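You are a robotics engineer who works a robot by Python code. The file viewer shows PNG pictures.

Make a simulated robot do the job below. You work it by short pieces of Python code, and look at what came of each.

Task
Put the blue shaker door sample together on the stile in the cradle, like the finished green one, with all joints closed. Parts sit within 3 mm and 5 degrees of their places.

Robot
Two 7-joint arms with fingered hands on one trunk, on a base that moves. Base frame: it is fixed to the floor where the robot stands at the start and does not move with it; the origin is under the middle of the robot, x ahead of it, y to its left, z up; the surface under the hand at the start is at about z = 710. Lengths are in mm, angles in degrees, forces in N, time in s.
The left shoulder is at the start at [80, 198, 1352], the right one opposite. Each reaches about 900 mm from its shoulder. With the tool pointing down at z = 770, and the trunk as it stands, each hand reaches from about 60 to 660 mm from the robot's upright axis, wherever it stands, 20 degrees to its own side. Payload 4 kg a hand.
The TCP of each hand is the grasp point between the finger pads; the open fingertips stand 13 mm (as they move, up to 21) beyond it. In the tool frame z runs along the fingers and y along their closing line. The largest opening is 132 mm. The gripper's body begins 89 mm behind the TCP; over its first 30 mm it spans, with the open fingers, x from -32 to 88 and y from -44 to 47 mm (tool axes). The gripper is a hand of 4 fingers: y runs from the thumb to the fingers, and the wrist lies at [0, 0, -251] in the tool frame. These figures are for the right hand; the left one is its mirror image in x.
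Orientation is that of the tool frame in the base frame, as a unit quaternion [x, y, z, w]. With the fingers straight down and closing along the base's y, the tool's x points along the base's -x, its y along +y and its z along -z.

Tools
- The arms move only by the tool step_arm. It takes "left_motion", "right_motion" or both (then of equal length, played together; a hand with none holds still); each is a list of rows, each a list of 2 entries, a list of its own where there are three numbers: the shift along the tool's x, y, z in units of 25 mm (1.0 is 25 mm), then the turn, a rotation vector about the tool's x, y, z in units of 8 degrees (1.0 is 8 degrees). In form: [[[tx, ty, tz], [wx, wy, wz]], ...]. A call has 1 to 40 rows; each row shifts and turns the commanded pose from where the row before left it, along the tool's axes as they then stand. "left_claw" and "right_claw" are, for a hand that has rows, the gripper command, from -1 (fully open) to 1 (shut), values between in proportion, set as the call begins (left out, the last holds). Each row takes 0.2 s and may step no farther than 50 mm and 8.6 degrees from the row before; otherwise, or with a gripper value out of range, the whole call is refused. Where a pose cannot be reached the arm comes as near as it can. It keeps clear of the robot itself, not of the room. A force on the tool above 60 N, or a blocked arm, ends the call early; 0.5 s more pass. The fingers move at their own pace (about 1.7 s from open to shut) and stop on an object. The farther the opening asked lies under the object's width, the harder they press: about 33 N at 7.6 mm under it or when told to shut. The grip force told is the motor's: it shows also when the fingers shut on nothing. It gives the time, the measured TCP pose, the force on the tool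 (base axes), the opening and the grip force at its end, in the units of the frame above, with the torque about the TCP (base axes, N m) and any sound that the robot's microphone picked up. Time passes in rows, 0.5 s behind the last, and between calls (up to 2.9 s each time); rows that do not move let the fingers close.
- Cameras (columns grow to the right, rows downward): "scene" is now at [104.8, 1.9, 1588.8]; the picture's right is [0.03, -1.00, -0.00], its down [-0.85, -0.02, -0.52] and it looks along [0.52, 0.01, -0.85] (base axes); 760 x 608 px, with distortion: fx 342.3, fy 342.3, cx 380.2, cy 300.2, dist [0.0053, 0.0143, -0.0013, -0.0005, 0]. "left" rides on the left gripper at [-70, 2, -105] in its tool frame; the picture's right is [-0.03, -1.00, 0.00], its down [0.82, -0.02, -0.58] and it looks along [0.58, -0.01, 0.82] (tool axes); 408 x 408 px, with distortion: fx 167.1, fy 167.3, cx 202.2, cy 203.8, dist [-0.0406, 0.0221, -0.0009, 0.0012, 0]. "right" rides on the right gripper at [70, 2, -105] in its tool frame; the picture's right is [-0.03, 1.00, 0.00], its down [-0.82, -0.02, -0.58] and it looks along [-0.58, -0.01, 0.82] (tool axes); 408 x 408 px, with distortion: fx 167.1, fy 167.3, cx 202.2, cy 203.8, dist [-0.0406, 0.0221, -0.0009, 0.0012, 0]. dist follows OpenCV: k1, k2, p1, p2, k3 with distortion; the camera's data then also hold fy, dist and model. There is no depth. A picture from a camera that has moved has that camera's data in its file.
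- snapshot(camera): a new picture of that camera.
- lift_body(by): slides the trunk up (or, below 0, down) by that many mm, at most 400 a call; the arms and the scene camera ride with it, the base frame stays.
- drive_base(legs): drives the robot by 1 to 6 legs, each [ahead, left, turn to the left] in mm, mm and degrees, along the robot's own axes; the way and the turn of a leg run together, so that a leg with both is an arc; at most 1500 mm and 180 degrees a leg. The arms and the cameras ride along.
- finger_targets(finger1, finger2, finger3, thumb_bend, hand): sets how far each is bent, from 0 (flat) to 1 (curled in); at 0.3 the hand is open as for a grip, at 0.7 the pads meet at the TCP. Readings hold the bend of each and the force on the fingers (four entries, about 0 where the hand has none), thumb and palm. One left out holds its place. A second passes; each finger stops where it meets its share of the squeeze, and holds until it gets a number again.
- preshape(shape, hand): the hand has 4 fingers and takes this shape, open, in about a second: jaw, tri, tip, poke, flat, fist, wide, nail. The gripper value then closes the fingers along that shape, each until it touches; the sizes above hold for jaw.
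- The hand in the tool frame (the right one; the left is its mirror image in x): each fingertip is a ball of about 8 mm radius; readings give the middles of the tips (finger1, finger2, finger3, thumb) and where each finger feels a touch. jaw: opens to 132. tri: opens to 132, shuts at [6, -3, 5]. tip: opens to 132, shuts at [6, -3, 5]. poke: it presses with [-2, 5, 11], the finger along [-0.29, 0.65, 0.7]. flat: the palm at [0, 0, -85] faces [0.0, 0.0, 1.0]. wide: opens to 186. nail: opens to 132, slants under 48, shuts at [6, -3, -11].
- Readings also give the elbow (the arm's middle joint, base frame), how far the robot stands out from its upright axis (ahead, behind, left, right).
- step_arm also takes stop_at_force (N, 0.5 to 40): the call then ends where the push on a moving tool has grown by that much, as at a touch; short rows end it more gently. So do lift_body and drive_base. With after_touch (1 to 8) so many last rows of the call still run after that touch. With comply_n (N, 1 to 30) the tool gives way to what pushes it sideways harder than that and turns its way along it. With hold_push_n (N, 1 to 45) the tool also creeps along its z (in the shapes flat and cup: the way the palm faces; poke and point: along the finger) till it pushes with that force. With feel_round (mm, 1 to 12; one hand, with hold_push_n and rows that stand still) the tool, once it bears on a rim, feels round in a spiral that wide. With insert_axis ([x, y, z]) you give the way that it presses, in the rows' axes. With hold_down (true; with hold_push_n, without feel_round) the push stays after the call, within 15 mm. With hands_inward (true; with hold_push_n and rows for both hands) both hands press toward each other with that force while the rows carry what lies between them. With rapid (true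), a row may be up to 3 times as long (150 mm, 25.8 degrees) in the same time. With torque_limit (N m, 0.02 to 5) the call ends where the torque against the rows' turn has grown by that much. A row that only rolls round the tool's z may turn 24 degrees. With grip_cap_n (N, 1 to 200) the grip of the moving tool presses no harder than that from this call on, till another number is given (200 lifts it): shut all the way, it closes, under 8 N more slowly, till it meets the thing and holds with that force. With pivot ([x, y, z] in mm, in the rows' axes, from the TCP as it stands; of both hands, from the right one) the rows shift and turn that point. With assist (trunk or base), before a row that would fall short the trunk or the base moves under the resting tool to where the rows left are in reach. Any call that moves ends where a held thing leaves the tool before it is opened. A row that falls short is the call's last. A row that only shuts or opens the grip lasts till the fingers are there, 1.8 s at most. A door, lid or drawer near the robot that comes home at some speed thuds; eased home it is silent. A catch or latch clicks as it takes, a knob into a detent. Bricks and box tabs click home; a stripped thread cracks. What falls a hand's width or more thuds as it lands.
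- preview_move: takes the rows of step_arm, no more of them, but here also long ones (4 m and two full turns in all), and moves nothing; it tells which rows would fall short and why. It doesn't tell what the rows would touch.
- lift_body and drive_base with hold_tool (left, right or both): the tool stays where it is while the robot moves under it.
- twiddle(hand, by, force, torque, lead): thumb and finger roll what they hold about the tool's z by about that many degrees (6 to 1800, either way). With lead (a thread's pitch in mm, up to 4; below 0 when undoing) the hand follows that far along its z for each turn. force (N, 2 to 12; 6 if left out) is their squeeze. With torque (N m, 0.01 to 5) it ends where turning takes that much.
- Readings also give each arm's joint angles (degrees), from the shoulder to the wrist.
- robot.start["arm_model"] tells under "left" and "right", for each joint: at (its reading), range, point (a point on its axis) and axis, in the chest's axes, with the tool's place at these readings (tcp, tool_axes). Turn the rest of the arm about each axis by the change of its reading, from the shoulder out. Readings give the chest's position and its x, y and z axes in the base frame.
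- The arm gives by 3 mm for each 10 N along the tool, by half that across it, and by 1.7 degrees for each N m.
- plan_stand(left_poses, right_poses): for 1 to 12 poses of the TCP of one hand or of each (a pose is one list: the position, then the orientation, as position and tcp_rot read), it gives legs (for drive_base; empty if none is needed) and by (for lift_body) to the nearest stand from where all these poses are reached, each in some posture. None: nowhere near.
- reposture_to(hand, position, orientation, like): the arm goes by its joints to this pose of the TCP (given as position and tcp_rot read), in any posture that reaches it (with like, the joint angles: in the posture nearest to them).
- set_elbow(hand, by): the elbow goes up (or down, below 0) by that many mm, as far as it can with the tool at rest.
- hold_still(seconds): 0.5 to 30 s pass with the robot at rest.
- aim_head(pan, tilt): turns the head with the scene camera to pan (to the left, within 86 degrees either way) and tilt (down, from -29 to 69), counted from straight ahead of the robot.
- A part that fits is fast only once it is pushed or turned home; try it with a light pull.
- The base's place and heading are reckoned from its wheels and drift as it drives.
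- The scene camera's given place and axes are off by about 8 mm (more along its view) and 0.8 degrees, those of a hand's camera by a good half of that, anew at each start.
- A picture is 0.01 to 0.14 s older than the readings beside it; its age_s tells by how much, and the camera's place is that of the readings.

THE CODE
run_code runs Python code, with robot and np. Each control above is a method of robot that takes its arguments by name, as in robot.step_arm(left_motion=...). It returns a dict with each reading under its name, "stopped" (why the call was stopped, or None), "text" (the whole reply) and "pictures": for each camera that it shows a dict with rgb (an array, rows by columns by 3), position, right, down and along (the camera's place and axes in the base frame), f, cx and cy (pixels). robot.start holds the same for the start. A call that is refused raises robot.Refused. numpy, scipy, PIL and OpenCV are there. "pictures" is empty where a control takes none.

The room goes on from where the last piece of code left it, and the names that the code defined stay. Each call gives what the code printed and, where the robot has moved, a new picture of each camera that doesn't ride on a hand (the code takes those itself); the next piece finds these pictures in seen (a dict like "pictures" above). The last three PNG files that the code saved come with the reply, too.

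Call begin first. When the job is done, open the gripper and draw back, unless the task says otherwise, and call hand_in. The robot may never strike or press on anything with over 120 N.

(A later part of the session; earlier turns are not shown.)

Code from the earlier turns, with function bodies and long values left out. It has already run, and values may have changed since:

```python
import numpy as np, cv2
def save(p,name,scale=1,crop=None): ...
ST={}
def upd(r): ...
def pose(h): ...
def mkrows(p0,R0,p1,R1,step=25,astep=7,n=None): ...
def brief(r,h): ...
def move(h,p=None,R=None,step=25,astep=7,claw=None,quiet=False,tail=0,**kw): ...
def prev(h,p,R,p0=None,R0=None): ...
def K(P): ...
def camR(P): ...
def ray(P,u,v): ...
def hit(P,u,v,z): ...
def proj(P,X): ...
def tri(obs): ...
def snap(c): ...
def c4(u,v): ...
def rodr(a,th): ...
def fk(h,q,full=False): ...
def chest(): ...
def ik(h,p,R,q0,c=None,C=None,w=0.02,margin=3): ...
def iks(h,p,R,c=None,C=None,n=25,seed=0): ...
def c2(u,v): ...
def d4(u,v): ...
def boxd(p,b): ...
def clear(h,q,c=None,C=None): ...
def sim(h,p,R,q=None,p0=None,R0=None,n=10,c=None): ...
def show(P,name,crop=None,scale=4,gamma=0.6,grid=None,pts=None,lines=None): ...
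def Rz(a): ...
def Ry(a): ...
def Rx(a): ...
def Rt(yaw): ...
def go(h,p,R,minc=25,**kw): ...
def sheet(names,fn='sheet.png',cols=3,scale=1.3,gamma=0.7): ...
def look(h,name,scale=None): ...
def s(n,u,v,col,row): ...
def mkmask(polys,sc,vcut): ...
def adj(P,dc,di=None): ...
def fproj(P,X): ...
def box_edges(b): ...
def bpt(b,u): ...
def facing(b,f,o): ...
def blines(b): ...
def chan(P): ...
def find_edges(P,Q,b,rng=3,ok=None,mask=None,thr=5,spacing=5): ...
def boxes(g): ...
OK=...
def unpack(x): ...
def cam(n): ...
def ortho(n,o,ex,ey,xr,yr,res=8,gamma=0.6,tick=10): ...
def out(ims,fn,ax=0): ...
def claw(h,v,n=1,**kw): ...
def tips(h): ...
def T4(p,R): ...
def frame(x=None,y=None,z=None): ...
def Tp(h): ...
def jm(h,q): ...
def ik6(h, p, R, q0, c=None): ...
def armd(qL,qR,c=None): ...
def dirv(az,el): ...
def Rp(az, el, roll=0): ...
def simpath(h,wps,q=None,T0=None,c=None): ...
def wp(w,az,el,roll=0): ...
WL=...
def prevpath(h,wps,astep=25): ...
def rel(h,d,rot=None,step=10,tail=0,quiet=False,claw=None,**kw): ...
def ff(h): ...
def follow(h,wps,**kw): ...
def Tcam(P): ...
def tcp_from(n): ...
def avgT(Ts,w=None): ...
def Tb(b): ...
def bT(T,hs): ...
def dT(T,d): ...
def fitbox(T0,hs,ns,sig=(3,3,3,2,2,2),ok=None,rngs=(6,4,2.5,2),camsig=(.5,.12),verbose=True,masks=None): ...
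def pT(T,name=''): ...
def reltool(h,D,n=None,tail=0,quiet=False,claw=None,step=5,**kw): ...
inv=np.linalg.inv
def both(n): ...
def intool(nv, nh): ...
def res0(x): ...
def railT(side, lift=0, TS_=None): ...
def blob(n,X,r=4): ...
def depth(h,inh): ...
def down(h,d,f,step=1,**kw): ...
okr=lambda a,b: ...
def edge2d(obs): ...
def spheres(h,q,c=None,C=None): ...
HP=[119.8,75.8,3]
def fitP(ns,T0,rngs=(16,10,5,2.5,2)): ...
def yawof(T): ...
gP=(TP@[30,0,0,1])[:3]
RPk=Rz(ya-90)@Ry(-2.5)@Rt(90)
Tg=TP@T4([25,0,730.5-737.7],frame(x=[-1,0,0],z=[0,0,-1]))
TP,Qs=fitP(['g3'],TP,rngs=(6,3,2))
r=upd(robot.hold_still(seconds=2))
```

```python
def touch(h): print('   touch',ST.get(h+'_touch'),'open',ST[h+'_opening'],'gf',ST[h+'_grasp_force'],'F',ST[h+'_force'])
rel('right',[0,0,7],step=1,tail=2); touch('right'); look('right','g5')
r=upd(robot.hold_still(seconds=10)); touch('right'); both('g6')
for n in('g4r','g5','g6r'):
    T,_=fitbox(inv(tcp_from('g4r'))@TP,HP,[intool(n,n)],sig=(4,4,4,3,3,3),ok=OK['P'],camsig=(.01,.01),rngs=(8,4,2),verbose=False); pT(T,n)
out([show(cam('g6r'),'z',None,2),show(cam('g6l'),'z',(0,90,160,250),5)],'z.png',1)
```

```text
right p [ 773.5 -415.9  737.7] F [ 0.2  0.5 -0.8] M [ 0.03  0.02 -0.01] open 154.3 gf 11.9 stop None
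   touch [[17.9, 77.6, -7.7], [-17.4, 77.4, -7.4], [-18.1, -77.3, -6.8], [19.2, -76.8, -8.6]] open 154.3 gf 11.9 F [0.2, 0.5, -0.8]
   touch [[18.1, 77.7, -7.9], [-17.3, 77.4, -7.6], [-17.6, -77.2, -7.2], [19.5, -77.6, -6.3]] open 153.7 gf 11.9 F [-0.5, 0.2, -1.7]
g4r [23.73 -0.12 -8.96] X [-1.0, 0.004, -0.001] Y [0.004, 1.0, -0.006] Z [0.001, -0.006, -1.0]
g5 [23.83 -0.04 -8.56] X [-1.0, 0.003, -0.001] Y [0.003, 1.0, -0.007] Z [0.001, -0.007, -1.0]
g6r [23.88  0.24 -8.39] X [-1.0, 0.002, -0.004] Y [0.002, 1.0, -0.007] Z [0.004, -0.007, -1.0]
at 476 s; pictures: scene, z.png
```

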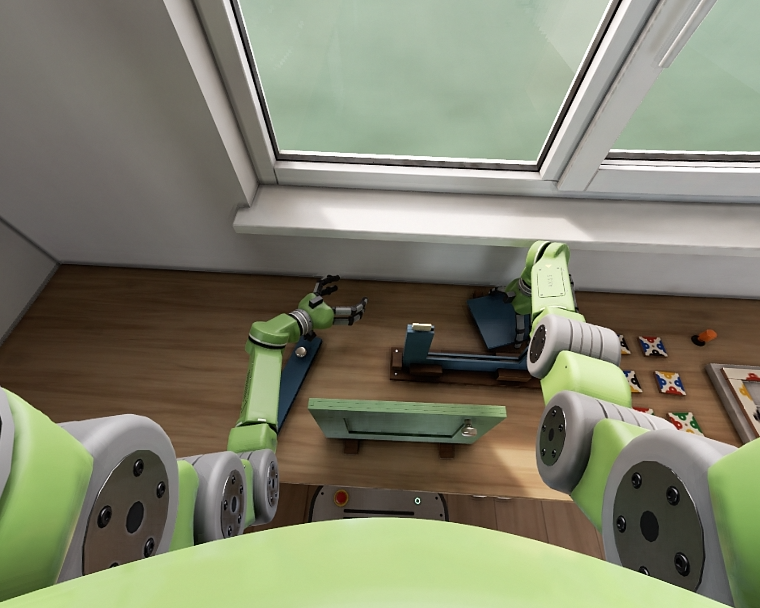

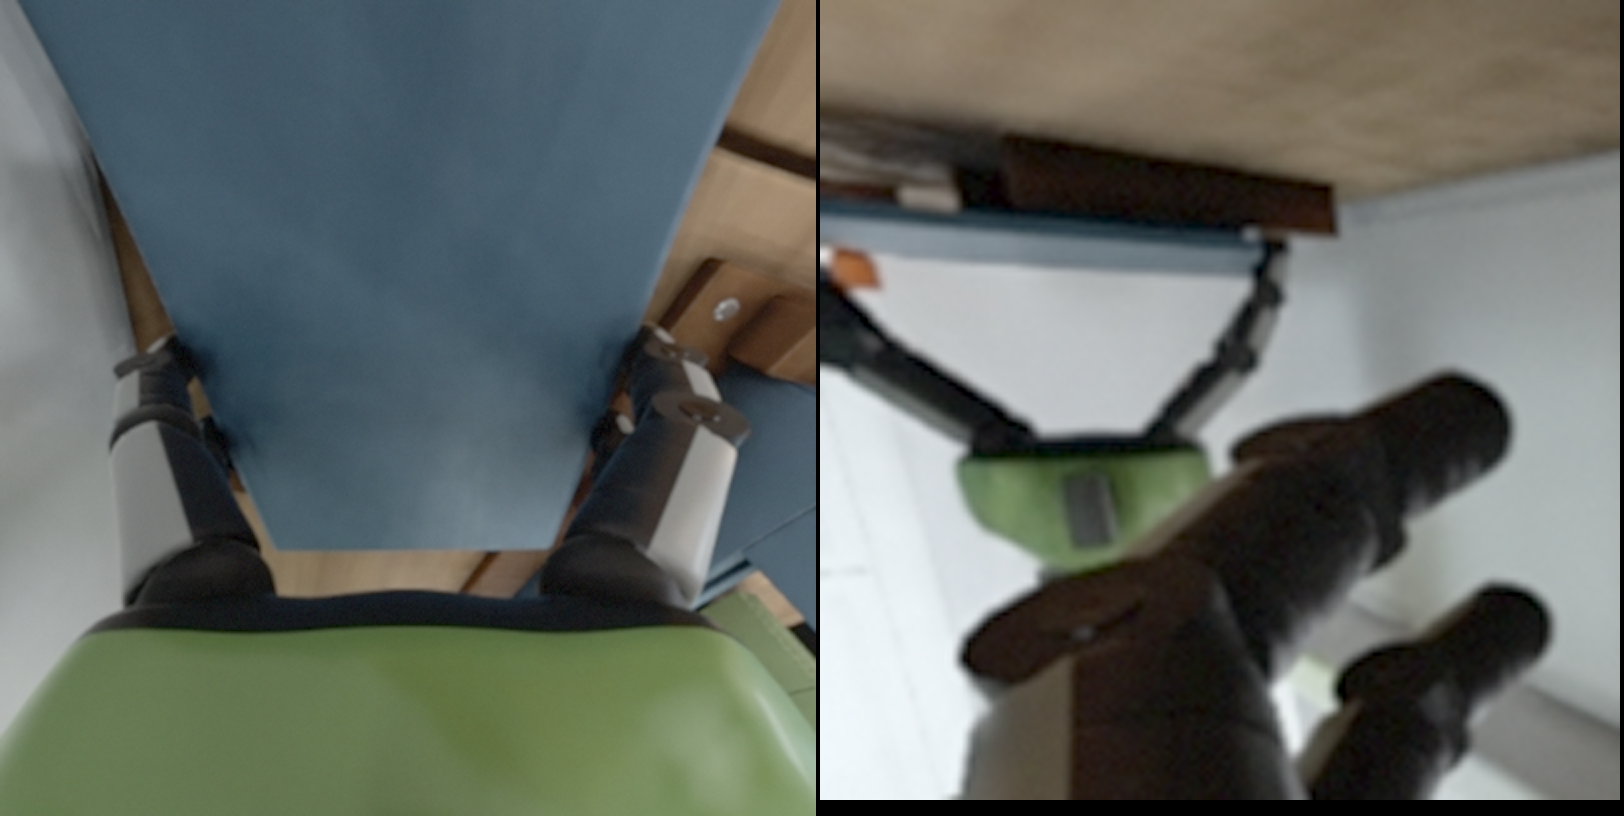

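```python
PinR=T.copy()
HELD={'left':None,'right':None}
_sp2=spheres
def spheres(h,q,c=None,C=None):
    out_=_sp2(h,q,c,C)
    if c is None: c,C=chest()
    if C is None: C=np.eye(3)
    P,RR=fk(h,q)
    if ST[h+'_opening']>135:
        for sx in(-18,18):
            for sy in(-1,1): out_.append(('tip',c+C@(P+RR@[sx,sy*(ST[h+'_opening']/2+8),-3]),12))
    if HELD[h] is not None:
        Th,hs,r_=HELD[h]
        for a in np.linspace(-1,1,9):
            for b in (np.linspace(-1,1,5) if abs(a)==1 else (-1,1)):
                out_.append(('part',c+C@(P+RR@(Th@[a*hs[0],b*hs[1],0,1])[:3]),r_))
    return out_
follow('left',[([745,75,900],Rp(-35,-12,180)),([720,115,930],Rp(-25,-5,90)),([700,135,960],Rp(-17,3))],step=20,minc=10,quiet=True)
follow('left',WL[::-1][1:],quiet=True,minc=15)
go('left',[680,100,960],Rt(100))
touch('right')
HELD['right']=(PinR,HP,3)
WRa=[([770,-410,775],Rt(102)),([745,-335,815],Rt(92)),([735,-320,900],Rt(90))]
q=simpath('right',WRa)
c,C=chest(); c2=c+[0,0,82]
WR=[([725,-330,1010],Rt(90)),([680,-480,1030],Rt(90)),wp([590,-470,1230],-40,-65,-110),wp([520,-470,1150],-50,-35,-150),wp([490,-460,1070],-48,0,-200),wp([480,-450,1030],-20,15,-250),wp([478,-435,1025],5,12,-270),wp([480,-420,1035],20,0,-270)]
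qR=simpath('right',WR,q,([735,-320,982],Rt(90)),c2)
TPh=T4(*WR[-1])@PinR; pT(TPh)
```

```text
clearance (55, 'green', 'fa')
   clearance (53, 'green', 'fa')
   clearance (59, 'green', 'fa')
left p [681.2  99.7 962.1] F [-0.6  1.1  0.7] M [0.02 0.02 0.  ] open 84.5 gf 0.1 stop None
   err [ 1.2 -0.3  2.1] ang 0.5 J [-3.6, -17.8, 74.4, 58.2, 116.9, 151.7, -49.7]
   touch [[18.6, 77.9, -8.0], [-18.7, 77.9, -8.3], [-19.1, -76.9, -6.8], [19.0, -76.7, -7.0]] open 153.2 gf 12.6 F [0.9, 0.1, -1.4]
sim right [ 770. -410.  775.] q [ 16.  21.  31.  30. 150.  98. -58.] maxerr 0 {'sill': (23, 'fa'), 'wall': (6, 'part'), 'table': (23, 'tip'), 'railA': (29, 'tip'), 'stile1': (15, 'part')}
sim right [ 745. -335.  815.] q [  8.   4.  46.  42. 143. 112. -47.] maxerr 0 {'green': (51, 'fa0'), 'sill': (35, 'wr'), 'wall': (22, 'part'), 'table': (61, 'tip'), 'railA': (19, 'tip'), 'stile1': (10, 'tip'), 'railB': (63, 'part')}
sim right [ 735. -320.  900.] q [  6.  -3.  62.  45. 133. 130. -53.] maxerr 0 {'green': (54, 'fa0'), 'sill': (30, 'kn'), 'wall': (52, 'tip'), 'railA': (14, 'part'), 'stile1': (36, 'tip'), 'railB': (44, 'part')}
sim right [ 725. -330. 1010.] q [  8.  -6.  68.  45. 129. 136. -59.] maxerr 0 {'sill': (22, 'tip'), 'wall': (63, 'tip'), 'railA': (51, 'part'), 'railB': (69, 'part')}
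sim right [ 680. -480. 1030.] q [ 28.  -7.  74.  39. 128. 137. -79.] maxerr 0 {'sill': (49, 'tip'), 'railA': (65, 'tip')}
sim right [ 671.26 -538.19 1002.52] q [ 33. -22.  61.  71. 145. 103. -45.] maxerr 0 {'railA': (21, 'part')}
sim right [ 652.16 -627.5  1006.03] q [ 40. -30.  49.  82. 154.  54. -60.] maxerr 0 {'railA': (4, 'part')}
sim right [ 657.95 -646.53 1070.  ] q [ 42. -20.  18.  93. 108.   7. -41.] maxerr 0 {'green': (74, 'fa')}
sim right [ 707.83 -532.92 1094.96] q [ 42.  -5. -14. 105. -58.  33.  63.] maxerr 0 {'green': (55, 'fa'), 'railA': (75, 'wr')}
sim right [ 722.58 -413.6  1077.19] q [ 40.  -6. -14. 106. -84.  55.  57.] maxerr 0 {'green': (51, 'fa'), 'railA': (62, 'wr')}
sim right [ 715.86 -334.15 1035.  ] q [  37.   -8.  -14.  109. -106.   67.   68.] maxerr 0 {'green': (51, 'fa'), 'railA': (42, 'kn'), 'railB': (29, 'part')}
 [ 699.81 -314.59 1035.24] X [0.338, -0.941, 0.002] Y [-0.007, -0.001, 1.0] Z [-0.941, -0.338, -0.007]
at 497 s; pictures: scene
```

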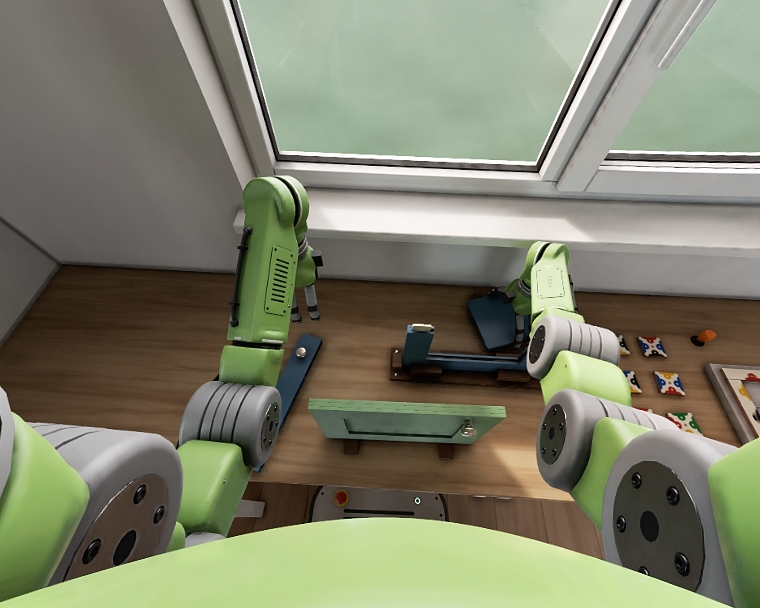

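```python
WR=[([725,-330,1015],Rt(90)),([685,-490,1060],Rt(90)),wp([600,-480,1290],-45,-65,-110),wp([530,-480,1210],-72,-35,-150),wp([495,-455,1095],-78,0,-200),wp([487,-447,1035],-45,28,-235),wp([482,-437,1025],-10,20,-260),wp([480,-420,1035],20,0,-270)]
qR=simpath('right',WR,q,([735,-320,982],Rt(90)),c2)
go('right',[770,-412,775],Rt(103),step=6,astep=2,minc=3,stop_at_force=4); touch('right')
follow('right',[([748,-335,820],Rt(92)),([737,-320,900],Rt(90))],step=10,astep=3,minc=5,stop_at_force=4); touch('right')
r=upd(robot.lift_body(by=82,stop_at_force=5)); print(r['stopped'],r['chest position']); brief(r,'right'); touch('right')
_=prevpath('right',WR)
```

```text
sim right [ 725. -330. 1015.] q [  8.  -6.  69.  44. 128. 137. -59.] maxerr 0 {'sill': (22, 'tip'), 'wall': (63, 'tip'), 'railA': (51, 'part'), 'railB': (69, 'part')}
sim right [ 685. -490. 1060.] q [ 28.  -4.  78.  35. 125. 141. -83.] maxerr 0 {'sill': (54, 'tip'), 'railA': (75, 'tip')}
sim right [ 675.01 -555.01 1062.52] q [ 33. -19.  68.  69. 137. 114. -47.] maxerr 0 {}
sim right [ 593.54 -675.54 1066.03] q [ 40. -29.  56.  82. 130.  73. -46.] maxerr 0 {'railA': (67, 'part')}
sim right [ 547.19 -700.52 1095.  ] q [ 41. -31.  40.  83.  82.  44. -35.] maxerr 0 {}
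sim right [ 643.71 -603.71 1152.84] q [ 40. -20.  17.  89.  -2.  38.  17.] maxerr 0 {'green': (58, 'fa')}
sim right [ 714.28 -477.96 1110.85] q [ 40. -22.  18.  87. -59.  46.  49.] maxerr 0 {'green': (54, 'fa'), 'railA': (76, 'wr')}
sim right [ 715.86 -334.15 1035.  ] q [  37.  -26.   22.   88. -105.   67.   65.] maxerr 0 {'green': (55, 'fa'), 'railA': (40, 'kn'), 'railB': (29, 'part')}
right p [ 770.9 -411.5  774.2] F [ 0.1 -0.9 -1.6] M [ 0.05  0.03 -0.01] open 153.2 gf 12.0 stop None
   err [ 0.9  0.5 -0.8] ang 0.1 J [16.0, 21.3, 30.3, 30.1, 150.1, 98.1, -59.0]
   clearance (13, 'wall', 'part')
   touch [[17.8, 77.9, -7.9], [-19.1, 78.0, -8.2], [-18.3, -76.5, -7.0], [19.2, -77.2, -7.5]] open 153.2 gf 12.0 F [0.1, -0.9, -1.6]
right p [ 747.1 -334.5  822.2] F [-0.9 -0.1 -1.1] M [ 0.03 -0.04  0.02] open 153.2 gf 12.1 stop None
   err [-0.9  0.5  2.2] ang 0.3 J [7.8, 4.4, 46.0, 42.8, 142.5, 113.7, -47.5]
   clearance (29, 'railA', 'part')
right p [ 736.4 -318.5  898.6] F [-0.1  0.1 -1.2] M [ 0.05 -0.01 -0.01] open 153.8 gf 11.9 stop None
   err [-0.6  1.5 -1.4] ang 0.2 J [6.0, -2.3, 60.1, 45.8, 132.7, 130.1, -52.9]
   clearance (14, 'railA', 'part')
   touch [[18.4, 77.8, -8.0], [-18.0, 78.4, -6.6], [-17.8, -76.7, -6.7], [19.2, -76.8, -7.0]] open 153.8 gf 11.9 F [-0.1, 0.1, -1.2]
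None [200.1, -72.1, 1419.8]
right p [ 736.1 -319.8  981.1] F [-0.5 -0.4 -1.3] M [0.03 0.03 0.02] open 152.8 gf 12.3 stop None
   touch [[18.3, 78.1, -7.3], [-18.3, 78.0, -7.0], [-18.8, -77.2, -6.8], [18.9, -77.0, -6.8]] open 152.8 gf 12.3 F [-0.5, -0.4, -1.3]
18 every row is in reach
at 513 s; pictures: scene
```

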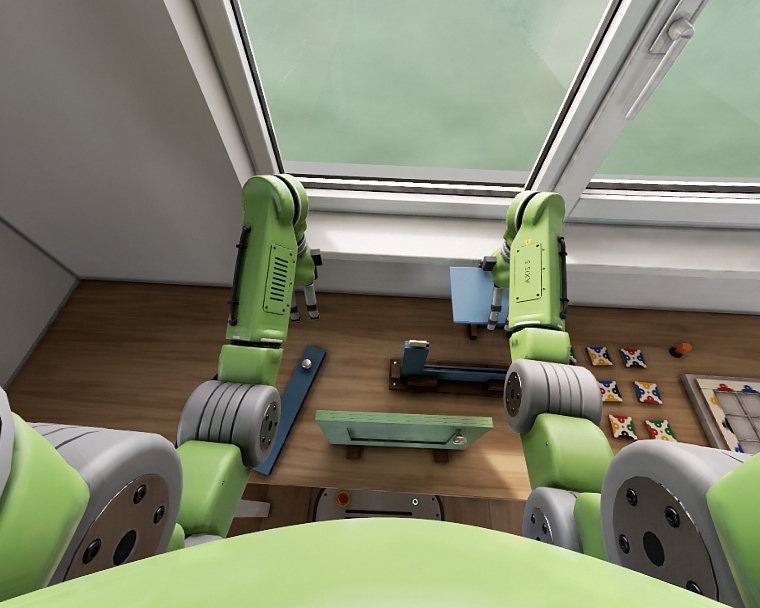

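```python
def gripok():
    t=ST['right_touch']; z=[a[2] for a in t if isinstance(a,(list,tuple))]; print('   z',z,ST['right_opening']); return len(z)==4 and max(z)<-3
for w in WR:
    follow('right',[w],step=20,astep=5,minc=12,quiet=True)
    assert gripok()
brief(ST|{'stopped':None},'right'); print(ST['right_joint angles'])
both('h0')
TPh=tcp_from('h0r')@PinR; pT(TPh)
out([show(cam('h0r'),'z',None,2,lines=blines(bT(TPh,HP))),show(cam('h0l'),'z',None,2,lines=blines(bT(TPh,HP)))],'z.png',1)
```

```text
clearance (48, 'sill', 'tip')
   z [-6.5, -7.3, -6.7, -7.4] 152.8
   z [-6.8, -7.3, -7.1, -7.8] 152.7
   z [-6.7, -6.7, -7.7, -7.7] 154.7
   z [-7.4, -6.8, -6.6, -7.1] 155.2
   z [-7.4, -6.9, -6.2, -7.0] 154.5
   z [-7.0, -6.5, -5.8, -6.6] 154.3
   clearance (55, 'green', 'fa')
   z [-7.6, -6.7, -6.6, -6.2] 154.3
   clearance (27, 'railB', 'part')
   z [-6.9, -6.8, -5.4, -6.1] 154.4
right p [ 716.1 -332.6 1035.1] F [-0.5  0.3 -1. ] M [-0.03 -0.05  0.01] open 154.4 gf 11.8 stop None
[36.3, -28.4, 25.8, 86.5, -103.6, 65.9, 64.3]
 [ 698.92 -313.45 1036.52] X [0.333, -0.943, 0.004] Y [-0.012, 0.0, 1.0] Z [-0.943, -0.333, -0.011]
at 530 s; pictures: scene, z.png
```

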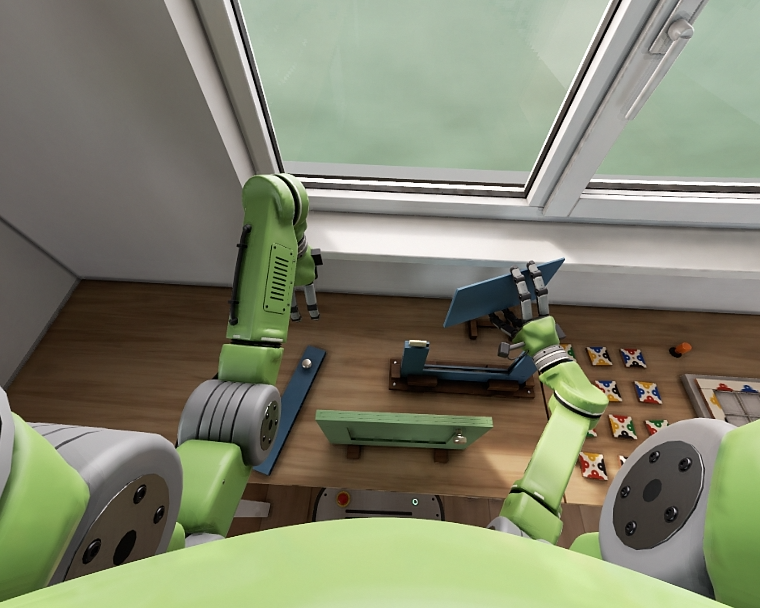

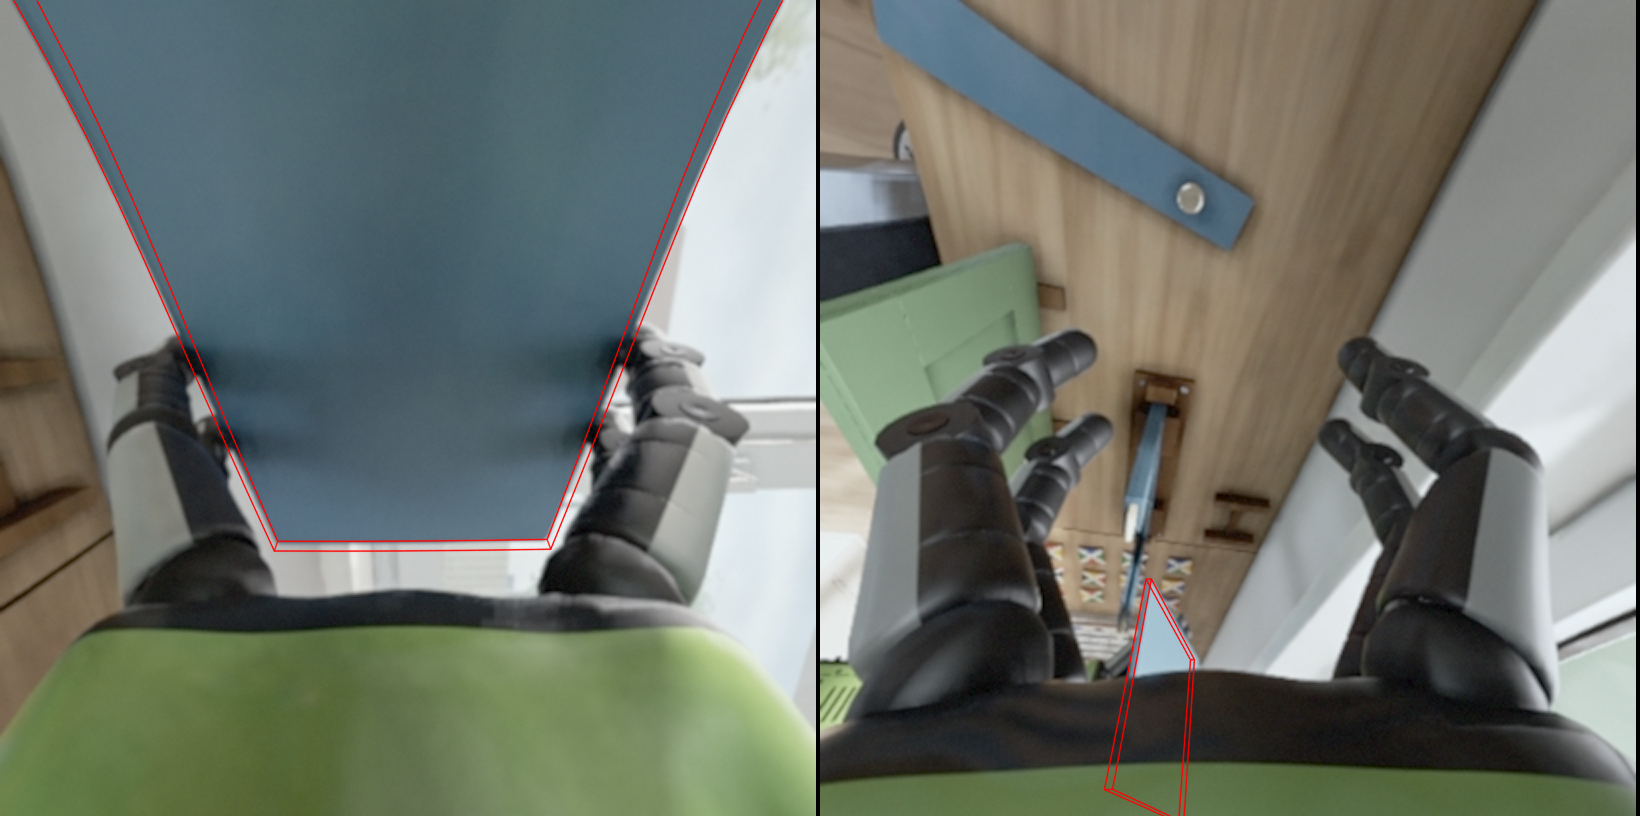

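```python
gLP=T4([-46,45,0],frame(x=[1,0,0],z=[0,-1,0]))
TPh,_=fitbox(TPh,HP,['h0r'],sig=(3,3,3,2,2,2),ok=OK['P']); pT(TPh)
TL=TPh@gLP; pre=TL@T4([-150,0,-10],np.eye(3)); pT(TL)
qL=simpath('left',[(pre[:3,3],pre[:3,:3]),(TL[:3,3],TL[:3,:3])]); print(armd(qL,ST['right_joint angles']))
go('left',pre[:3,3],pre[:3,:3],claw=0.25,tail=2)
both('h1')
TPh,Qs=fitbox(TPh,HP,['h1r','h1l'],sig=(4,4,4,2,2,2)); pT(TPh)
out([show(Q,'z',None,2,lines=blines(bT(TPh,HP))) for Q in Qs],'z.png',1); gripok()
```

```text
fit d [ 1.08  0.43 -1.99 -0.67  1.8  -0.11] sd [0.71 0.58 0.51 0.24 0.15 0.14] [(141, 0.1)]
 [ 701.15 -313.8  1036.98] X [0.363, -0.932, 0.002] Y [-0.0, 0.002, 1.0] Z [-0.932, -0.363, 0.001]
 [ 684.46 -270.82 1081.87] X [0.363, -0.932, 0.002] Y [-0.932, -0.363, 0.001] Z [0.0, -0.002, -1.0]
sim left [ 630.07 -131.01 1091.54] q [-36.  -8.  79.  46. 109. 161. -14.] maxerr 0 {}
sim left [ 684.46 -270.82 1081.87] q [-44.  36.  34.  40. 124. 143.   9.] maxerr 0 {}
14.251101807879472
left p [ 631.4 -130.7 1090.3] F [-0.2  0.2  0.2] M [-0.01  0.   -0.04] open 48.7 gf 0.1 stop None
   err [ 1.33  0.31 -1.24] ang 0.1 J [-35.9, -9.5, 81.3, 43.5, 114.7, 154.3, -8.5]
fit d [ 0.45 -0.62 -0.62 -0.1  -0.04 -0.04] sd [0.7  0.58 0.43 0.14 0.11 0.14] [(142, 0.13), (192, 0.23)]
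 [ 701.89 -314.   1036.35] X [0.362, -0.932, 0.002] Y [0.002, 0.002, 1.0] Z [-0.932, -0.362, 0.002]
   z [-8.0, -5.1, -5.0, -5.8] 154.4
at 533 s; pictures: scene, z.png
```

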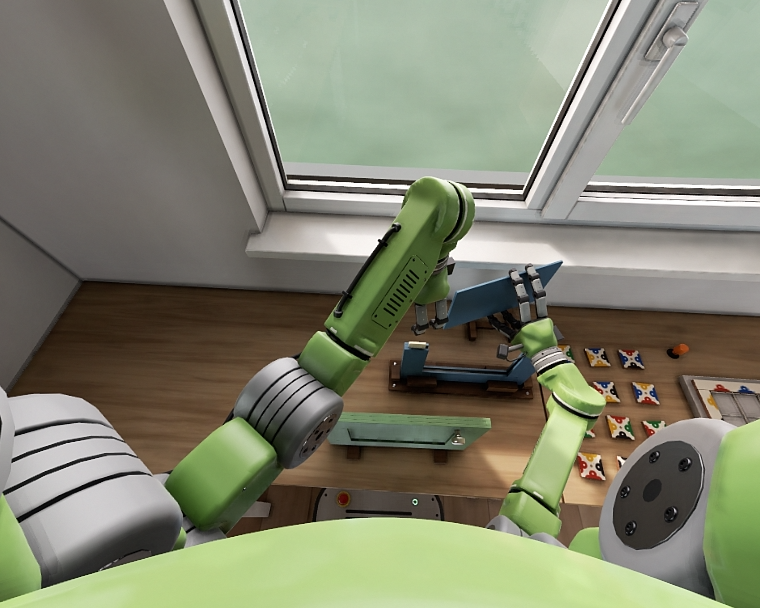

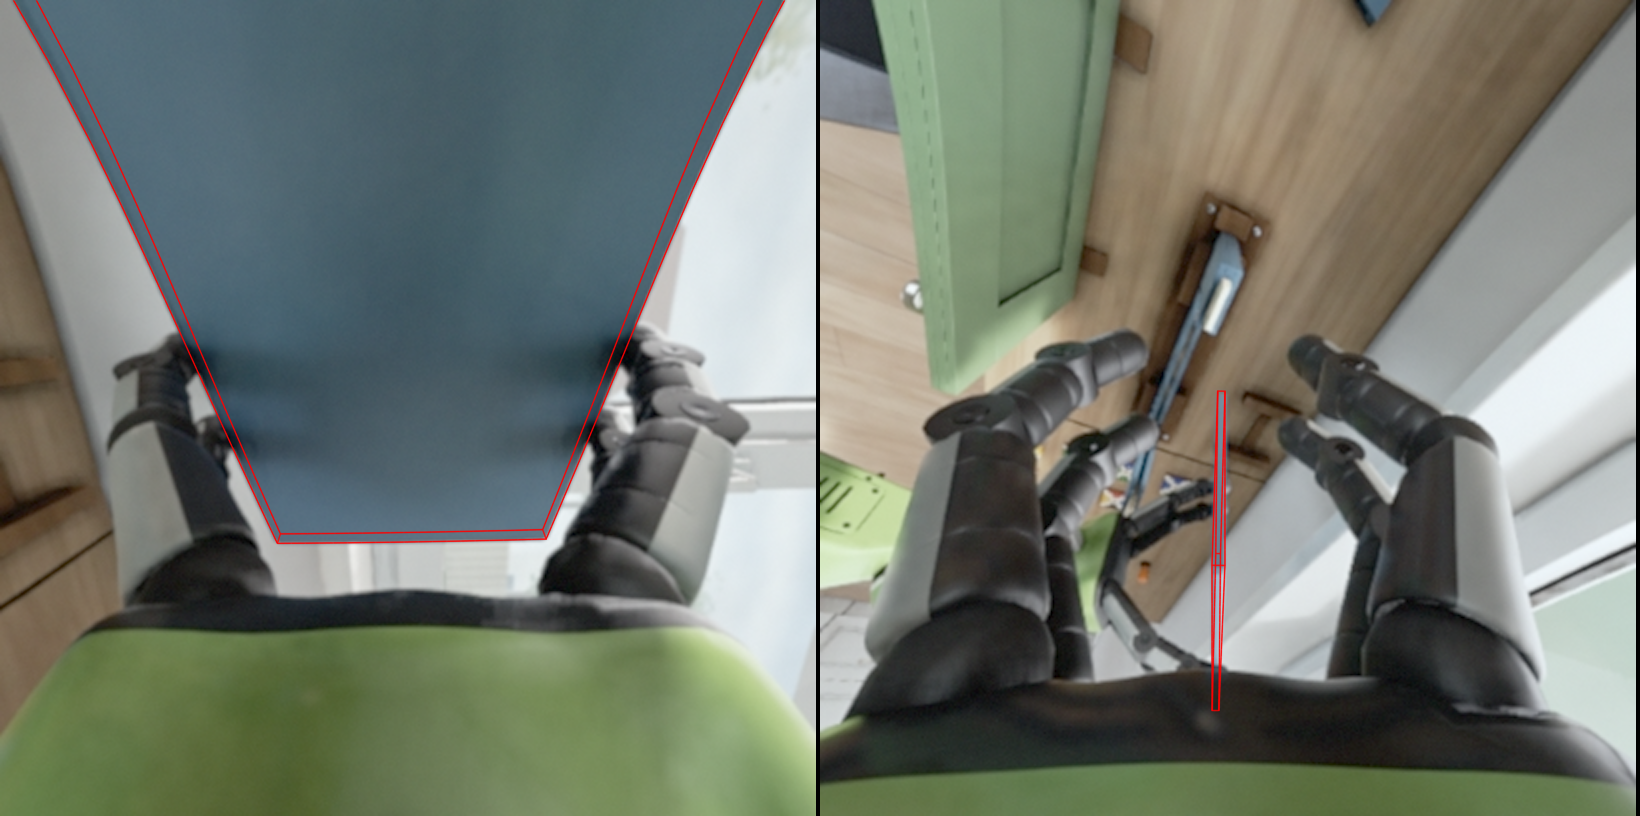

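```python
TL=TPh@gLP; pre=TL@T4([-25,0,0],np.eye(3))
go('left',pre[:3,3],pre[:3,:3],step=20,tail=1)
both('h2')
TPh,Qs=fitbox(TPh,HP,['h2r','h2l'],sig=(4,4,4,2,2,2)); pT(inv(TPh)@tcp_from('h2l'),'L in panel'); pT(inv(TPh)@tcp_from('h2r'),'R in panel')
reltool('left',inv(tcp_from('h2l'))@TPh@gLP,step=5,tail=2,stop_at_force=3)
both('h3')
TPh,Qs=fitbox(TPh,HP,['h3r','h3l'],sig=(4,4,4,2,2,2)); E_=inv(TPh)@tcp_from('h3l'); pT(E_,'L in panel')
gripok()
out([show(Q,'z',None,2,lines=blines(bT(TPh,HP))) for Q in Qs],'z.png',1)
```

```text
left p [ 674.7 -247.3 1083.2] F [ 0.  -0.1  0.4] M [ 0.01 -0.03  0.01] open 48.7 gf 0.0 stop None
   err [-1.57  0.4   1.96] ang 0.2 J [-43.1, 24.8, 53.0, 31.1, 126.2, 139.9, 10.3]
fit d [ 0.32 -0.29 -0.28  0.08 -0.45 -0.03] sd [0.52 0.5  0.41 0.12 0.1  0.13] [(145, 0.12), (201, 0.19)]
L in panel [-72.26  47.35   2.94] X [1.0, -0.003, -0.005] Y [0.005, 0.0, 1.0] Z [-0.003, -1.0, 0.0]
R in panel [23.29 -0.39 -4.64] X [-1.0, -0.003, -0.019] Y [-0.003, 1.0, 0.004] Z [0.019, 0.004, -1.0]
left p [ 688.3 -271.1 1081.8] F [-0.7 -0.1  0.4] M [-0.01  0.02  0.  ] open 48.7 gf 0.0 stop None
fit d [ 0.17  0.37  0.23 -0.13  0.03  0.08] sd [0.71 0.56 0.42 0.23 0.11 0.15] [(136, 0.11), (103, 0.24)]
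L in panel [-44.04  44.38  -0.24] X [1.0, -0.001, -0.006] Y [0.006, -0.002, 1.0] Z [-0.001, -1.0, -0.002]
   z [-6.0, -6.3, -4.7, -6.4] 153.5
at 537 s; pictures: scene, z.png
```

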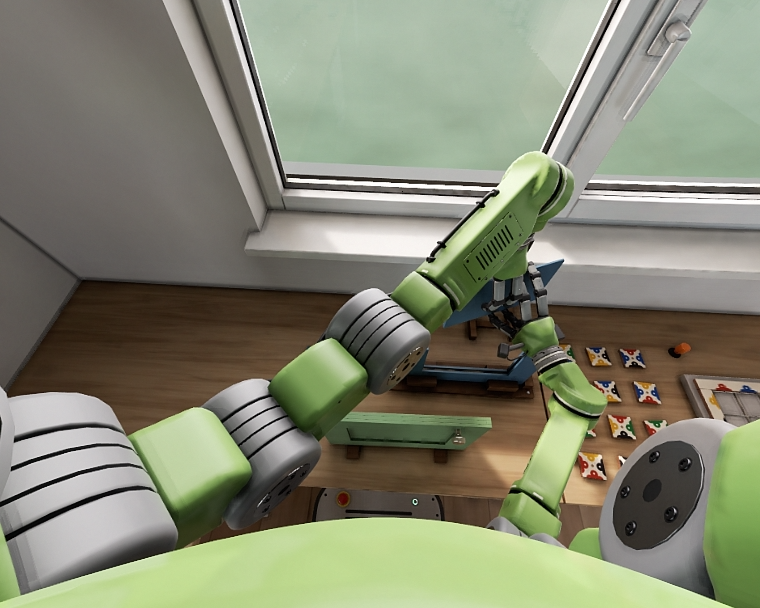

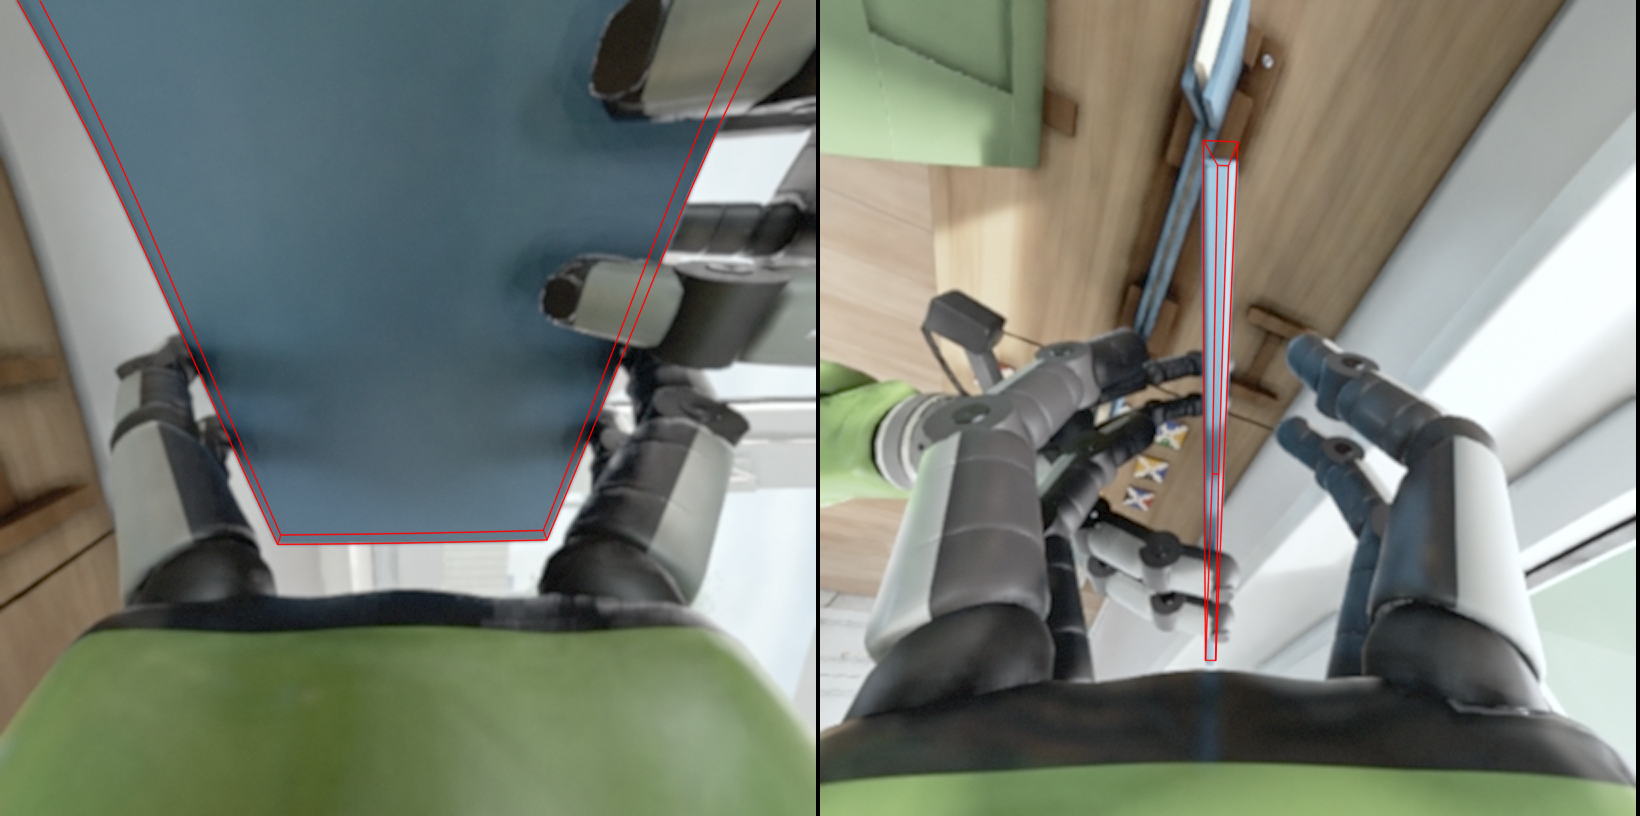

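```python
claw('left',0.72,2)
r=claw('left',1,3); brief(r,'left'); brief(r,'right'); ff('left'); touch('left'); gripok()
both('h4')
out([show('h4r','z',None,2),show('h4l','z',None,2)],'z.png',1)
```

```text
left p [ 688.3 -271.3 1081.4] F [ 0.2 -0.1  0.8] M [ 0.02  0.05 -0.04] open 2.1 gf 32.9 stop None
right p [ 714.8 -334.4 1036.4] F [-0.2  1.   0.2] M [-0.01 -0.03 -0.01] open 153.6 gf 12.1 stop None
   fingers [31.1, 29.7, 28.4, 0.0, 32.5, 0.0] tips [-17.1   7.6   5.   17.8   7.7   4.6  18.4  -6.8   4.9 -17.8  -6.8   3.9]
   touch [[-18.6, 4.2, 4.1], [17.8, 3.7, 3.9], [17.6, -1.7, 4.2], [-18.7, -2.8, 4.4]] open 2.1 gf 32.9 F [0.2, -0.1, 0.8]
   z [-5.9, -5.9, -5.1, -6.3] 153.6
at 540 s; pictures: scene, z.png
```

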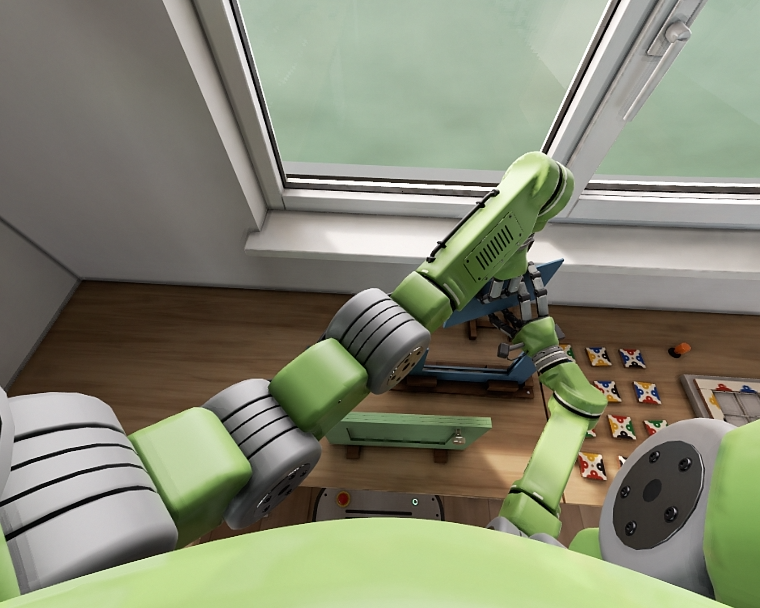

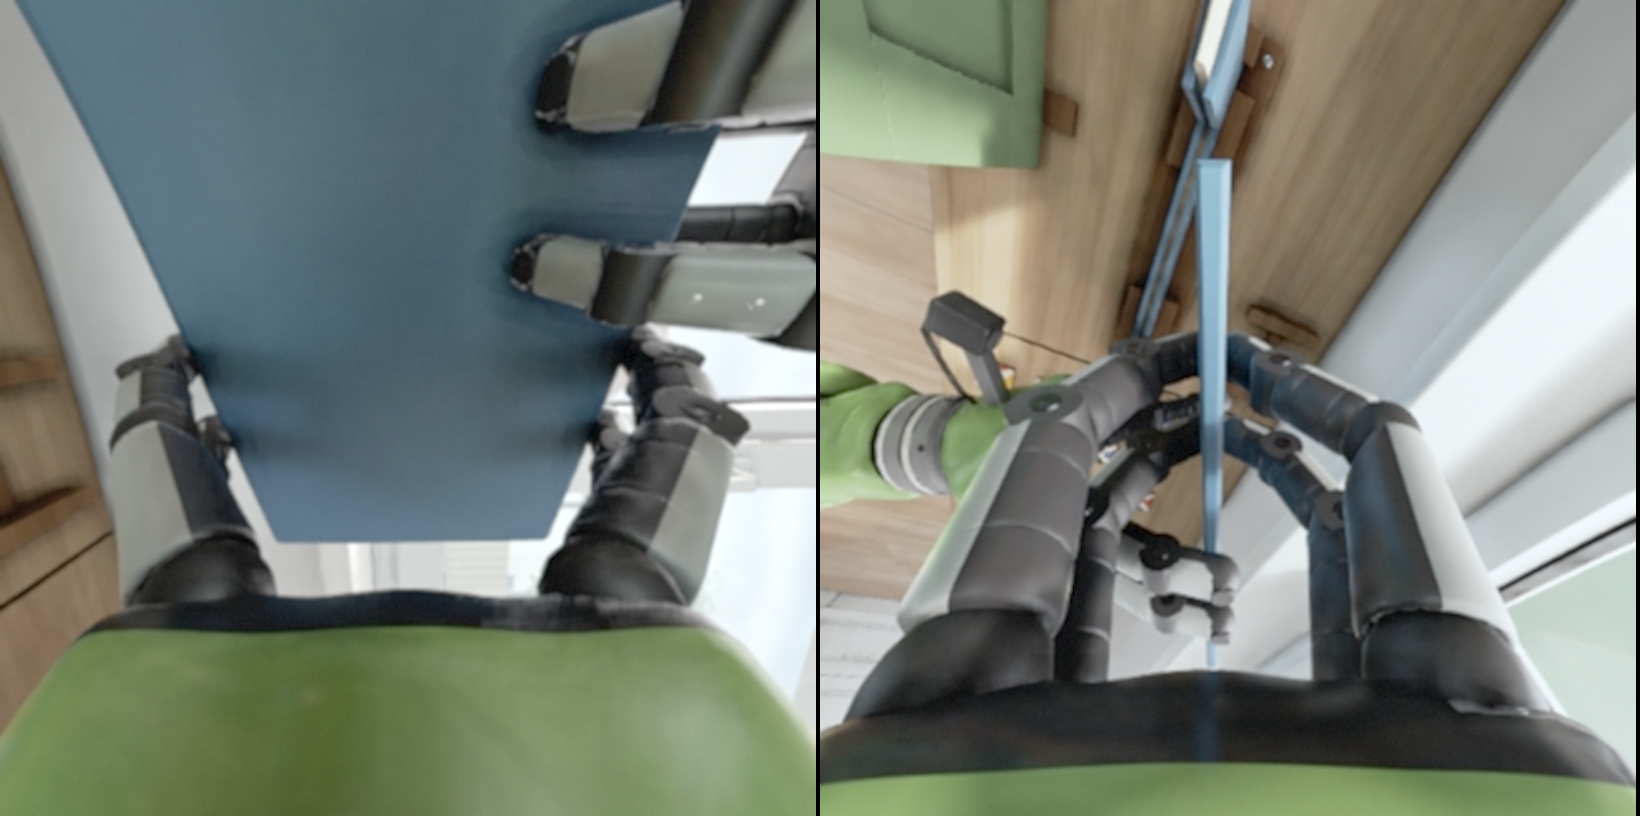

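```python
r=claw('right',-0.9,3,grip_cap_n=200); brief(r,'left'); touch('left')
HELD['right']=None
reltool('right',T4([0,0,-25],np.eye(3)),step=8,tail=1,stop_at_force=5)
both('i0')
r=upd(robot.preshape(shape='jaw',hand='right')) if False else None
PinL=inv(gLP)@T4([-2,0.6,0],np.eye(3)); HELD['left']=(PinL,HP,3)
go('right',*wp([452,-470,1050],16,0,-270),minc=10,step=15)
both('i1')
V=[intool('i0l','i0l'),intool('i0r','i0l'),intool('i1r','i1l')]
PinL,Qs=fitbox(PinL,HP,V,sig=(4,4,2,2,2,2),camsig=(.7,.12),rngs=(8,5,3,2)); pT(PinL,'panel in left')
out([show(Q,'z',None,1.4,lines=blines(bT(PinL,HP))) for Q in Qs],'z.png',1)
```

```text
left p [ 688.3 -271.2 1081.3] F [-0.2 -0.5 -0.5] M [0.08 0.03 0.01] open 2.0 gf 33.0 stop None
   touch [[-18.4, 4.3, 4.4], [17.8, 3.5, 3.6], [18.4, -3.0, 4.0], [-17.6, -1.8, 3.6]] open 2.0 gf 33.0 F [-0.2, -0.5, -0.5]
right p [ 690.8 -342.2 1035. ] F [-0.4  0.   0.2] M [-0.01  0.02  0.02] open 177.0 gf 0.1 stop None
right p [ 693.9 -402.  1050. ] F [ 0.1 -0.2 -0.2] M [ 0.01 -0.03 -0.02] open 177.0 gf 0.0 stop None
   err [ 0.62 -1.18  0.  ] ang 0.1 J [48.9, -24.6, 23.1, 88.7, -110.1, 76.7, 65.3]
   clearance (21, 'railA', 'kn')
fit d [ 0.49  1.46  0.49  0.43  0.3  -0.14] sd [0.61 0.52 0.42 0.22 0.1  0.12] [(159, 0.3), (156, 0.14), (101, 0.11)]
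panel in left [44.49  0.49 42.94] X [1.0, -0.005, 0.002] Y [0.002, 0.007, -1.0] Z [0.005, 1.0, 0.007]
at 545 s; pictures: scene, z.png
```

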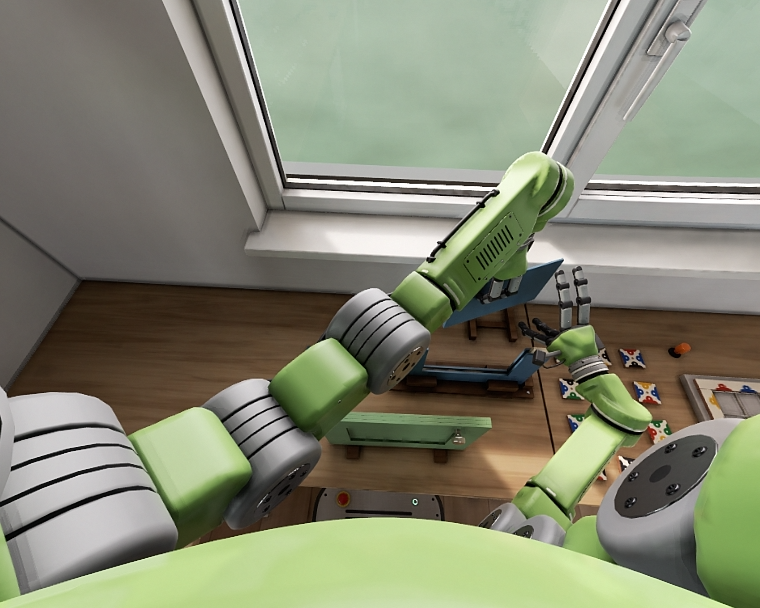

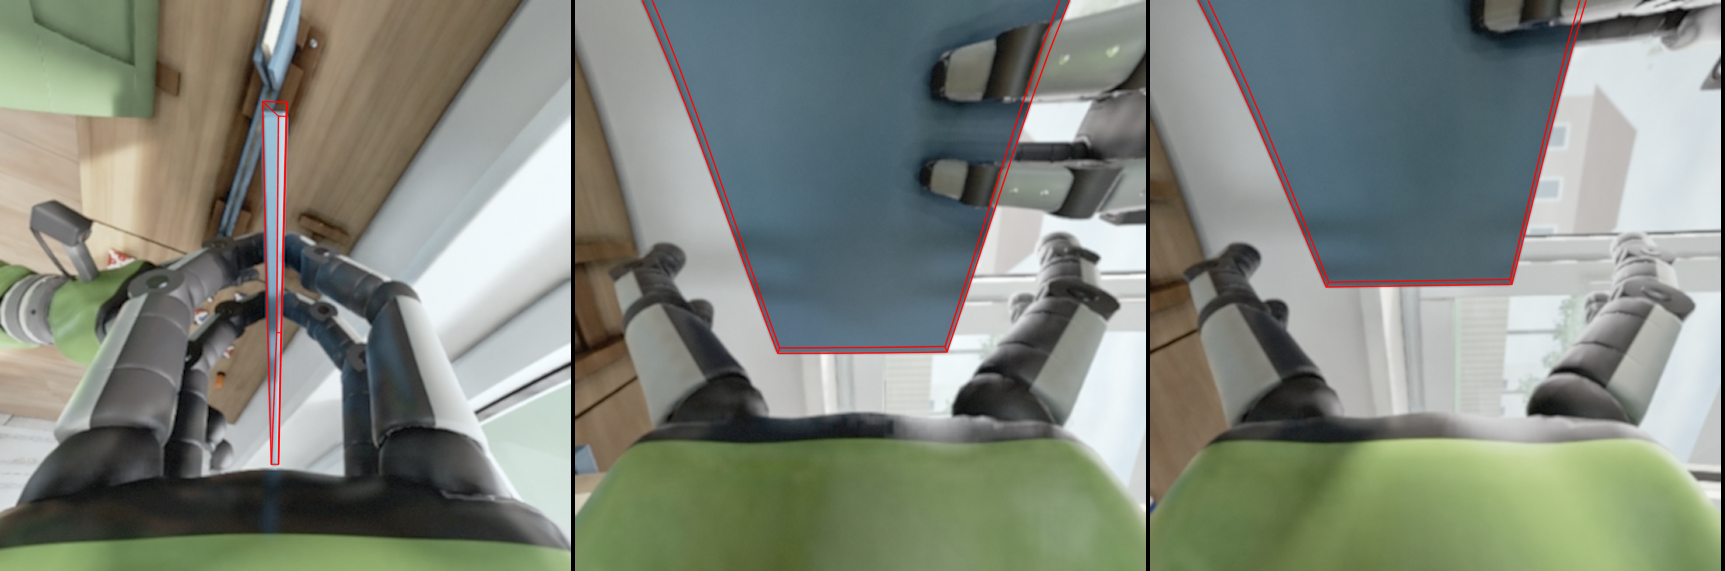

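```python
HELD['left']=(PinL,HP,3)
go('right',*wp([450,-500,1075],5,5,-270),minc=10,step=15,quiet=True)
go('left',[660,-170,1090],Rt(92),minc=10,step=15)
r=upd(robot.preshape(shape='jaw',hand='right')); claw('right',-1,3)
WRb=[wp([482,-460,1050],-12,20,-200),wp([487,-450,1045],-45,28,-150),wp([495,-455,1095],-78,0,-130),wp([530,-480,1210],-72,-35,-110),wp([600,-480,1290],-45,-65,-100),([650,-500,1040],Rt(90))]
simpath('right',WRb); _=prevpath('right',WRb)
show('i0l','z',(160,40,240,120),10,0.8,grid=10)
```

```text
left p [ 658.6 -167.3 1087.8] F [ 0.   1.  -2.6] M [ 0.06  0.   -0.02] open 2.0 gf 32.7 stop None
   err [-1.4  2.7 -2.2] ang 0.3 J [-37.4, 3.3, 76.2, 32.1, 122.7, 144.8, -18.1]
   clearance (26, 'railB', 'part')
sim right [ 712.71 -509.04 1135.85] q [ 43. -24.  27.  84. -62.  45. 114.] maxerr 0 {'green': (74, 'fa'), 'railA': (79, 'kn')}
sim right [ 643.71 -606.71 1162.84] q [ 41. -23.  25.  85.  -2.  38. 102.] maxerr 0 {'green': (65, 'fa')}
sim right [ 547.19 -700.52 1095.  ] q [ 40. -35.  48.  77.  78.  44.  39.] maxerr 0 {'green': (67, 'fa')}
sim right [ 593.54 -675.54 1066.03] q [ 40. -39.  74.  68. 130.  67.   0.] maxerr 0 {}
sim right [ 675.01 -555.01 1062.52] q [ 33. -28.  88.  50. 143. 102. -30.] maxerr 0 {}
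sim right [ 650. -500. 1040.] q [ 32. -14.  92.  25. 134. 128. -77.] maxerr 0 {}
13 every row is in reach
at 550 s; pictures: scene, z.png
```

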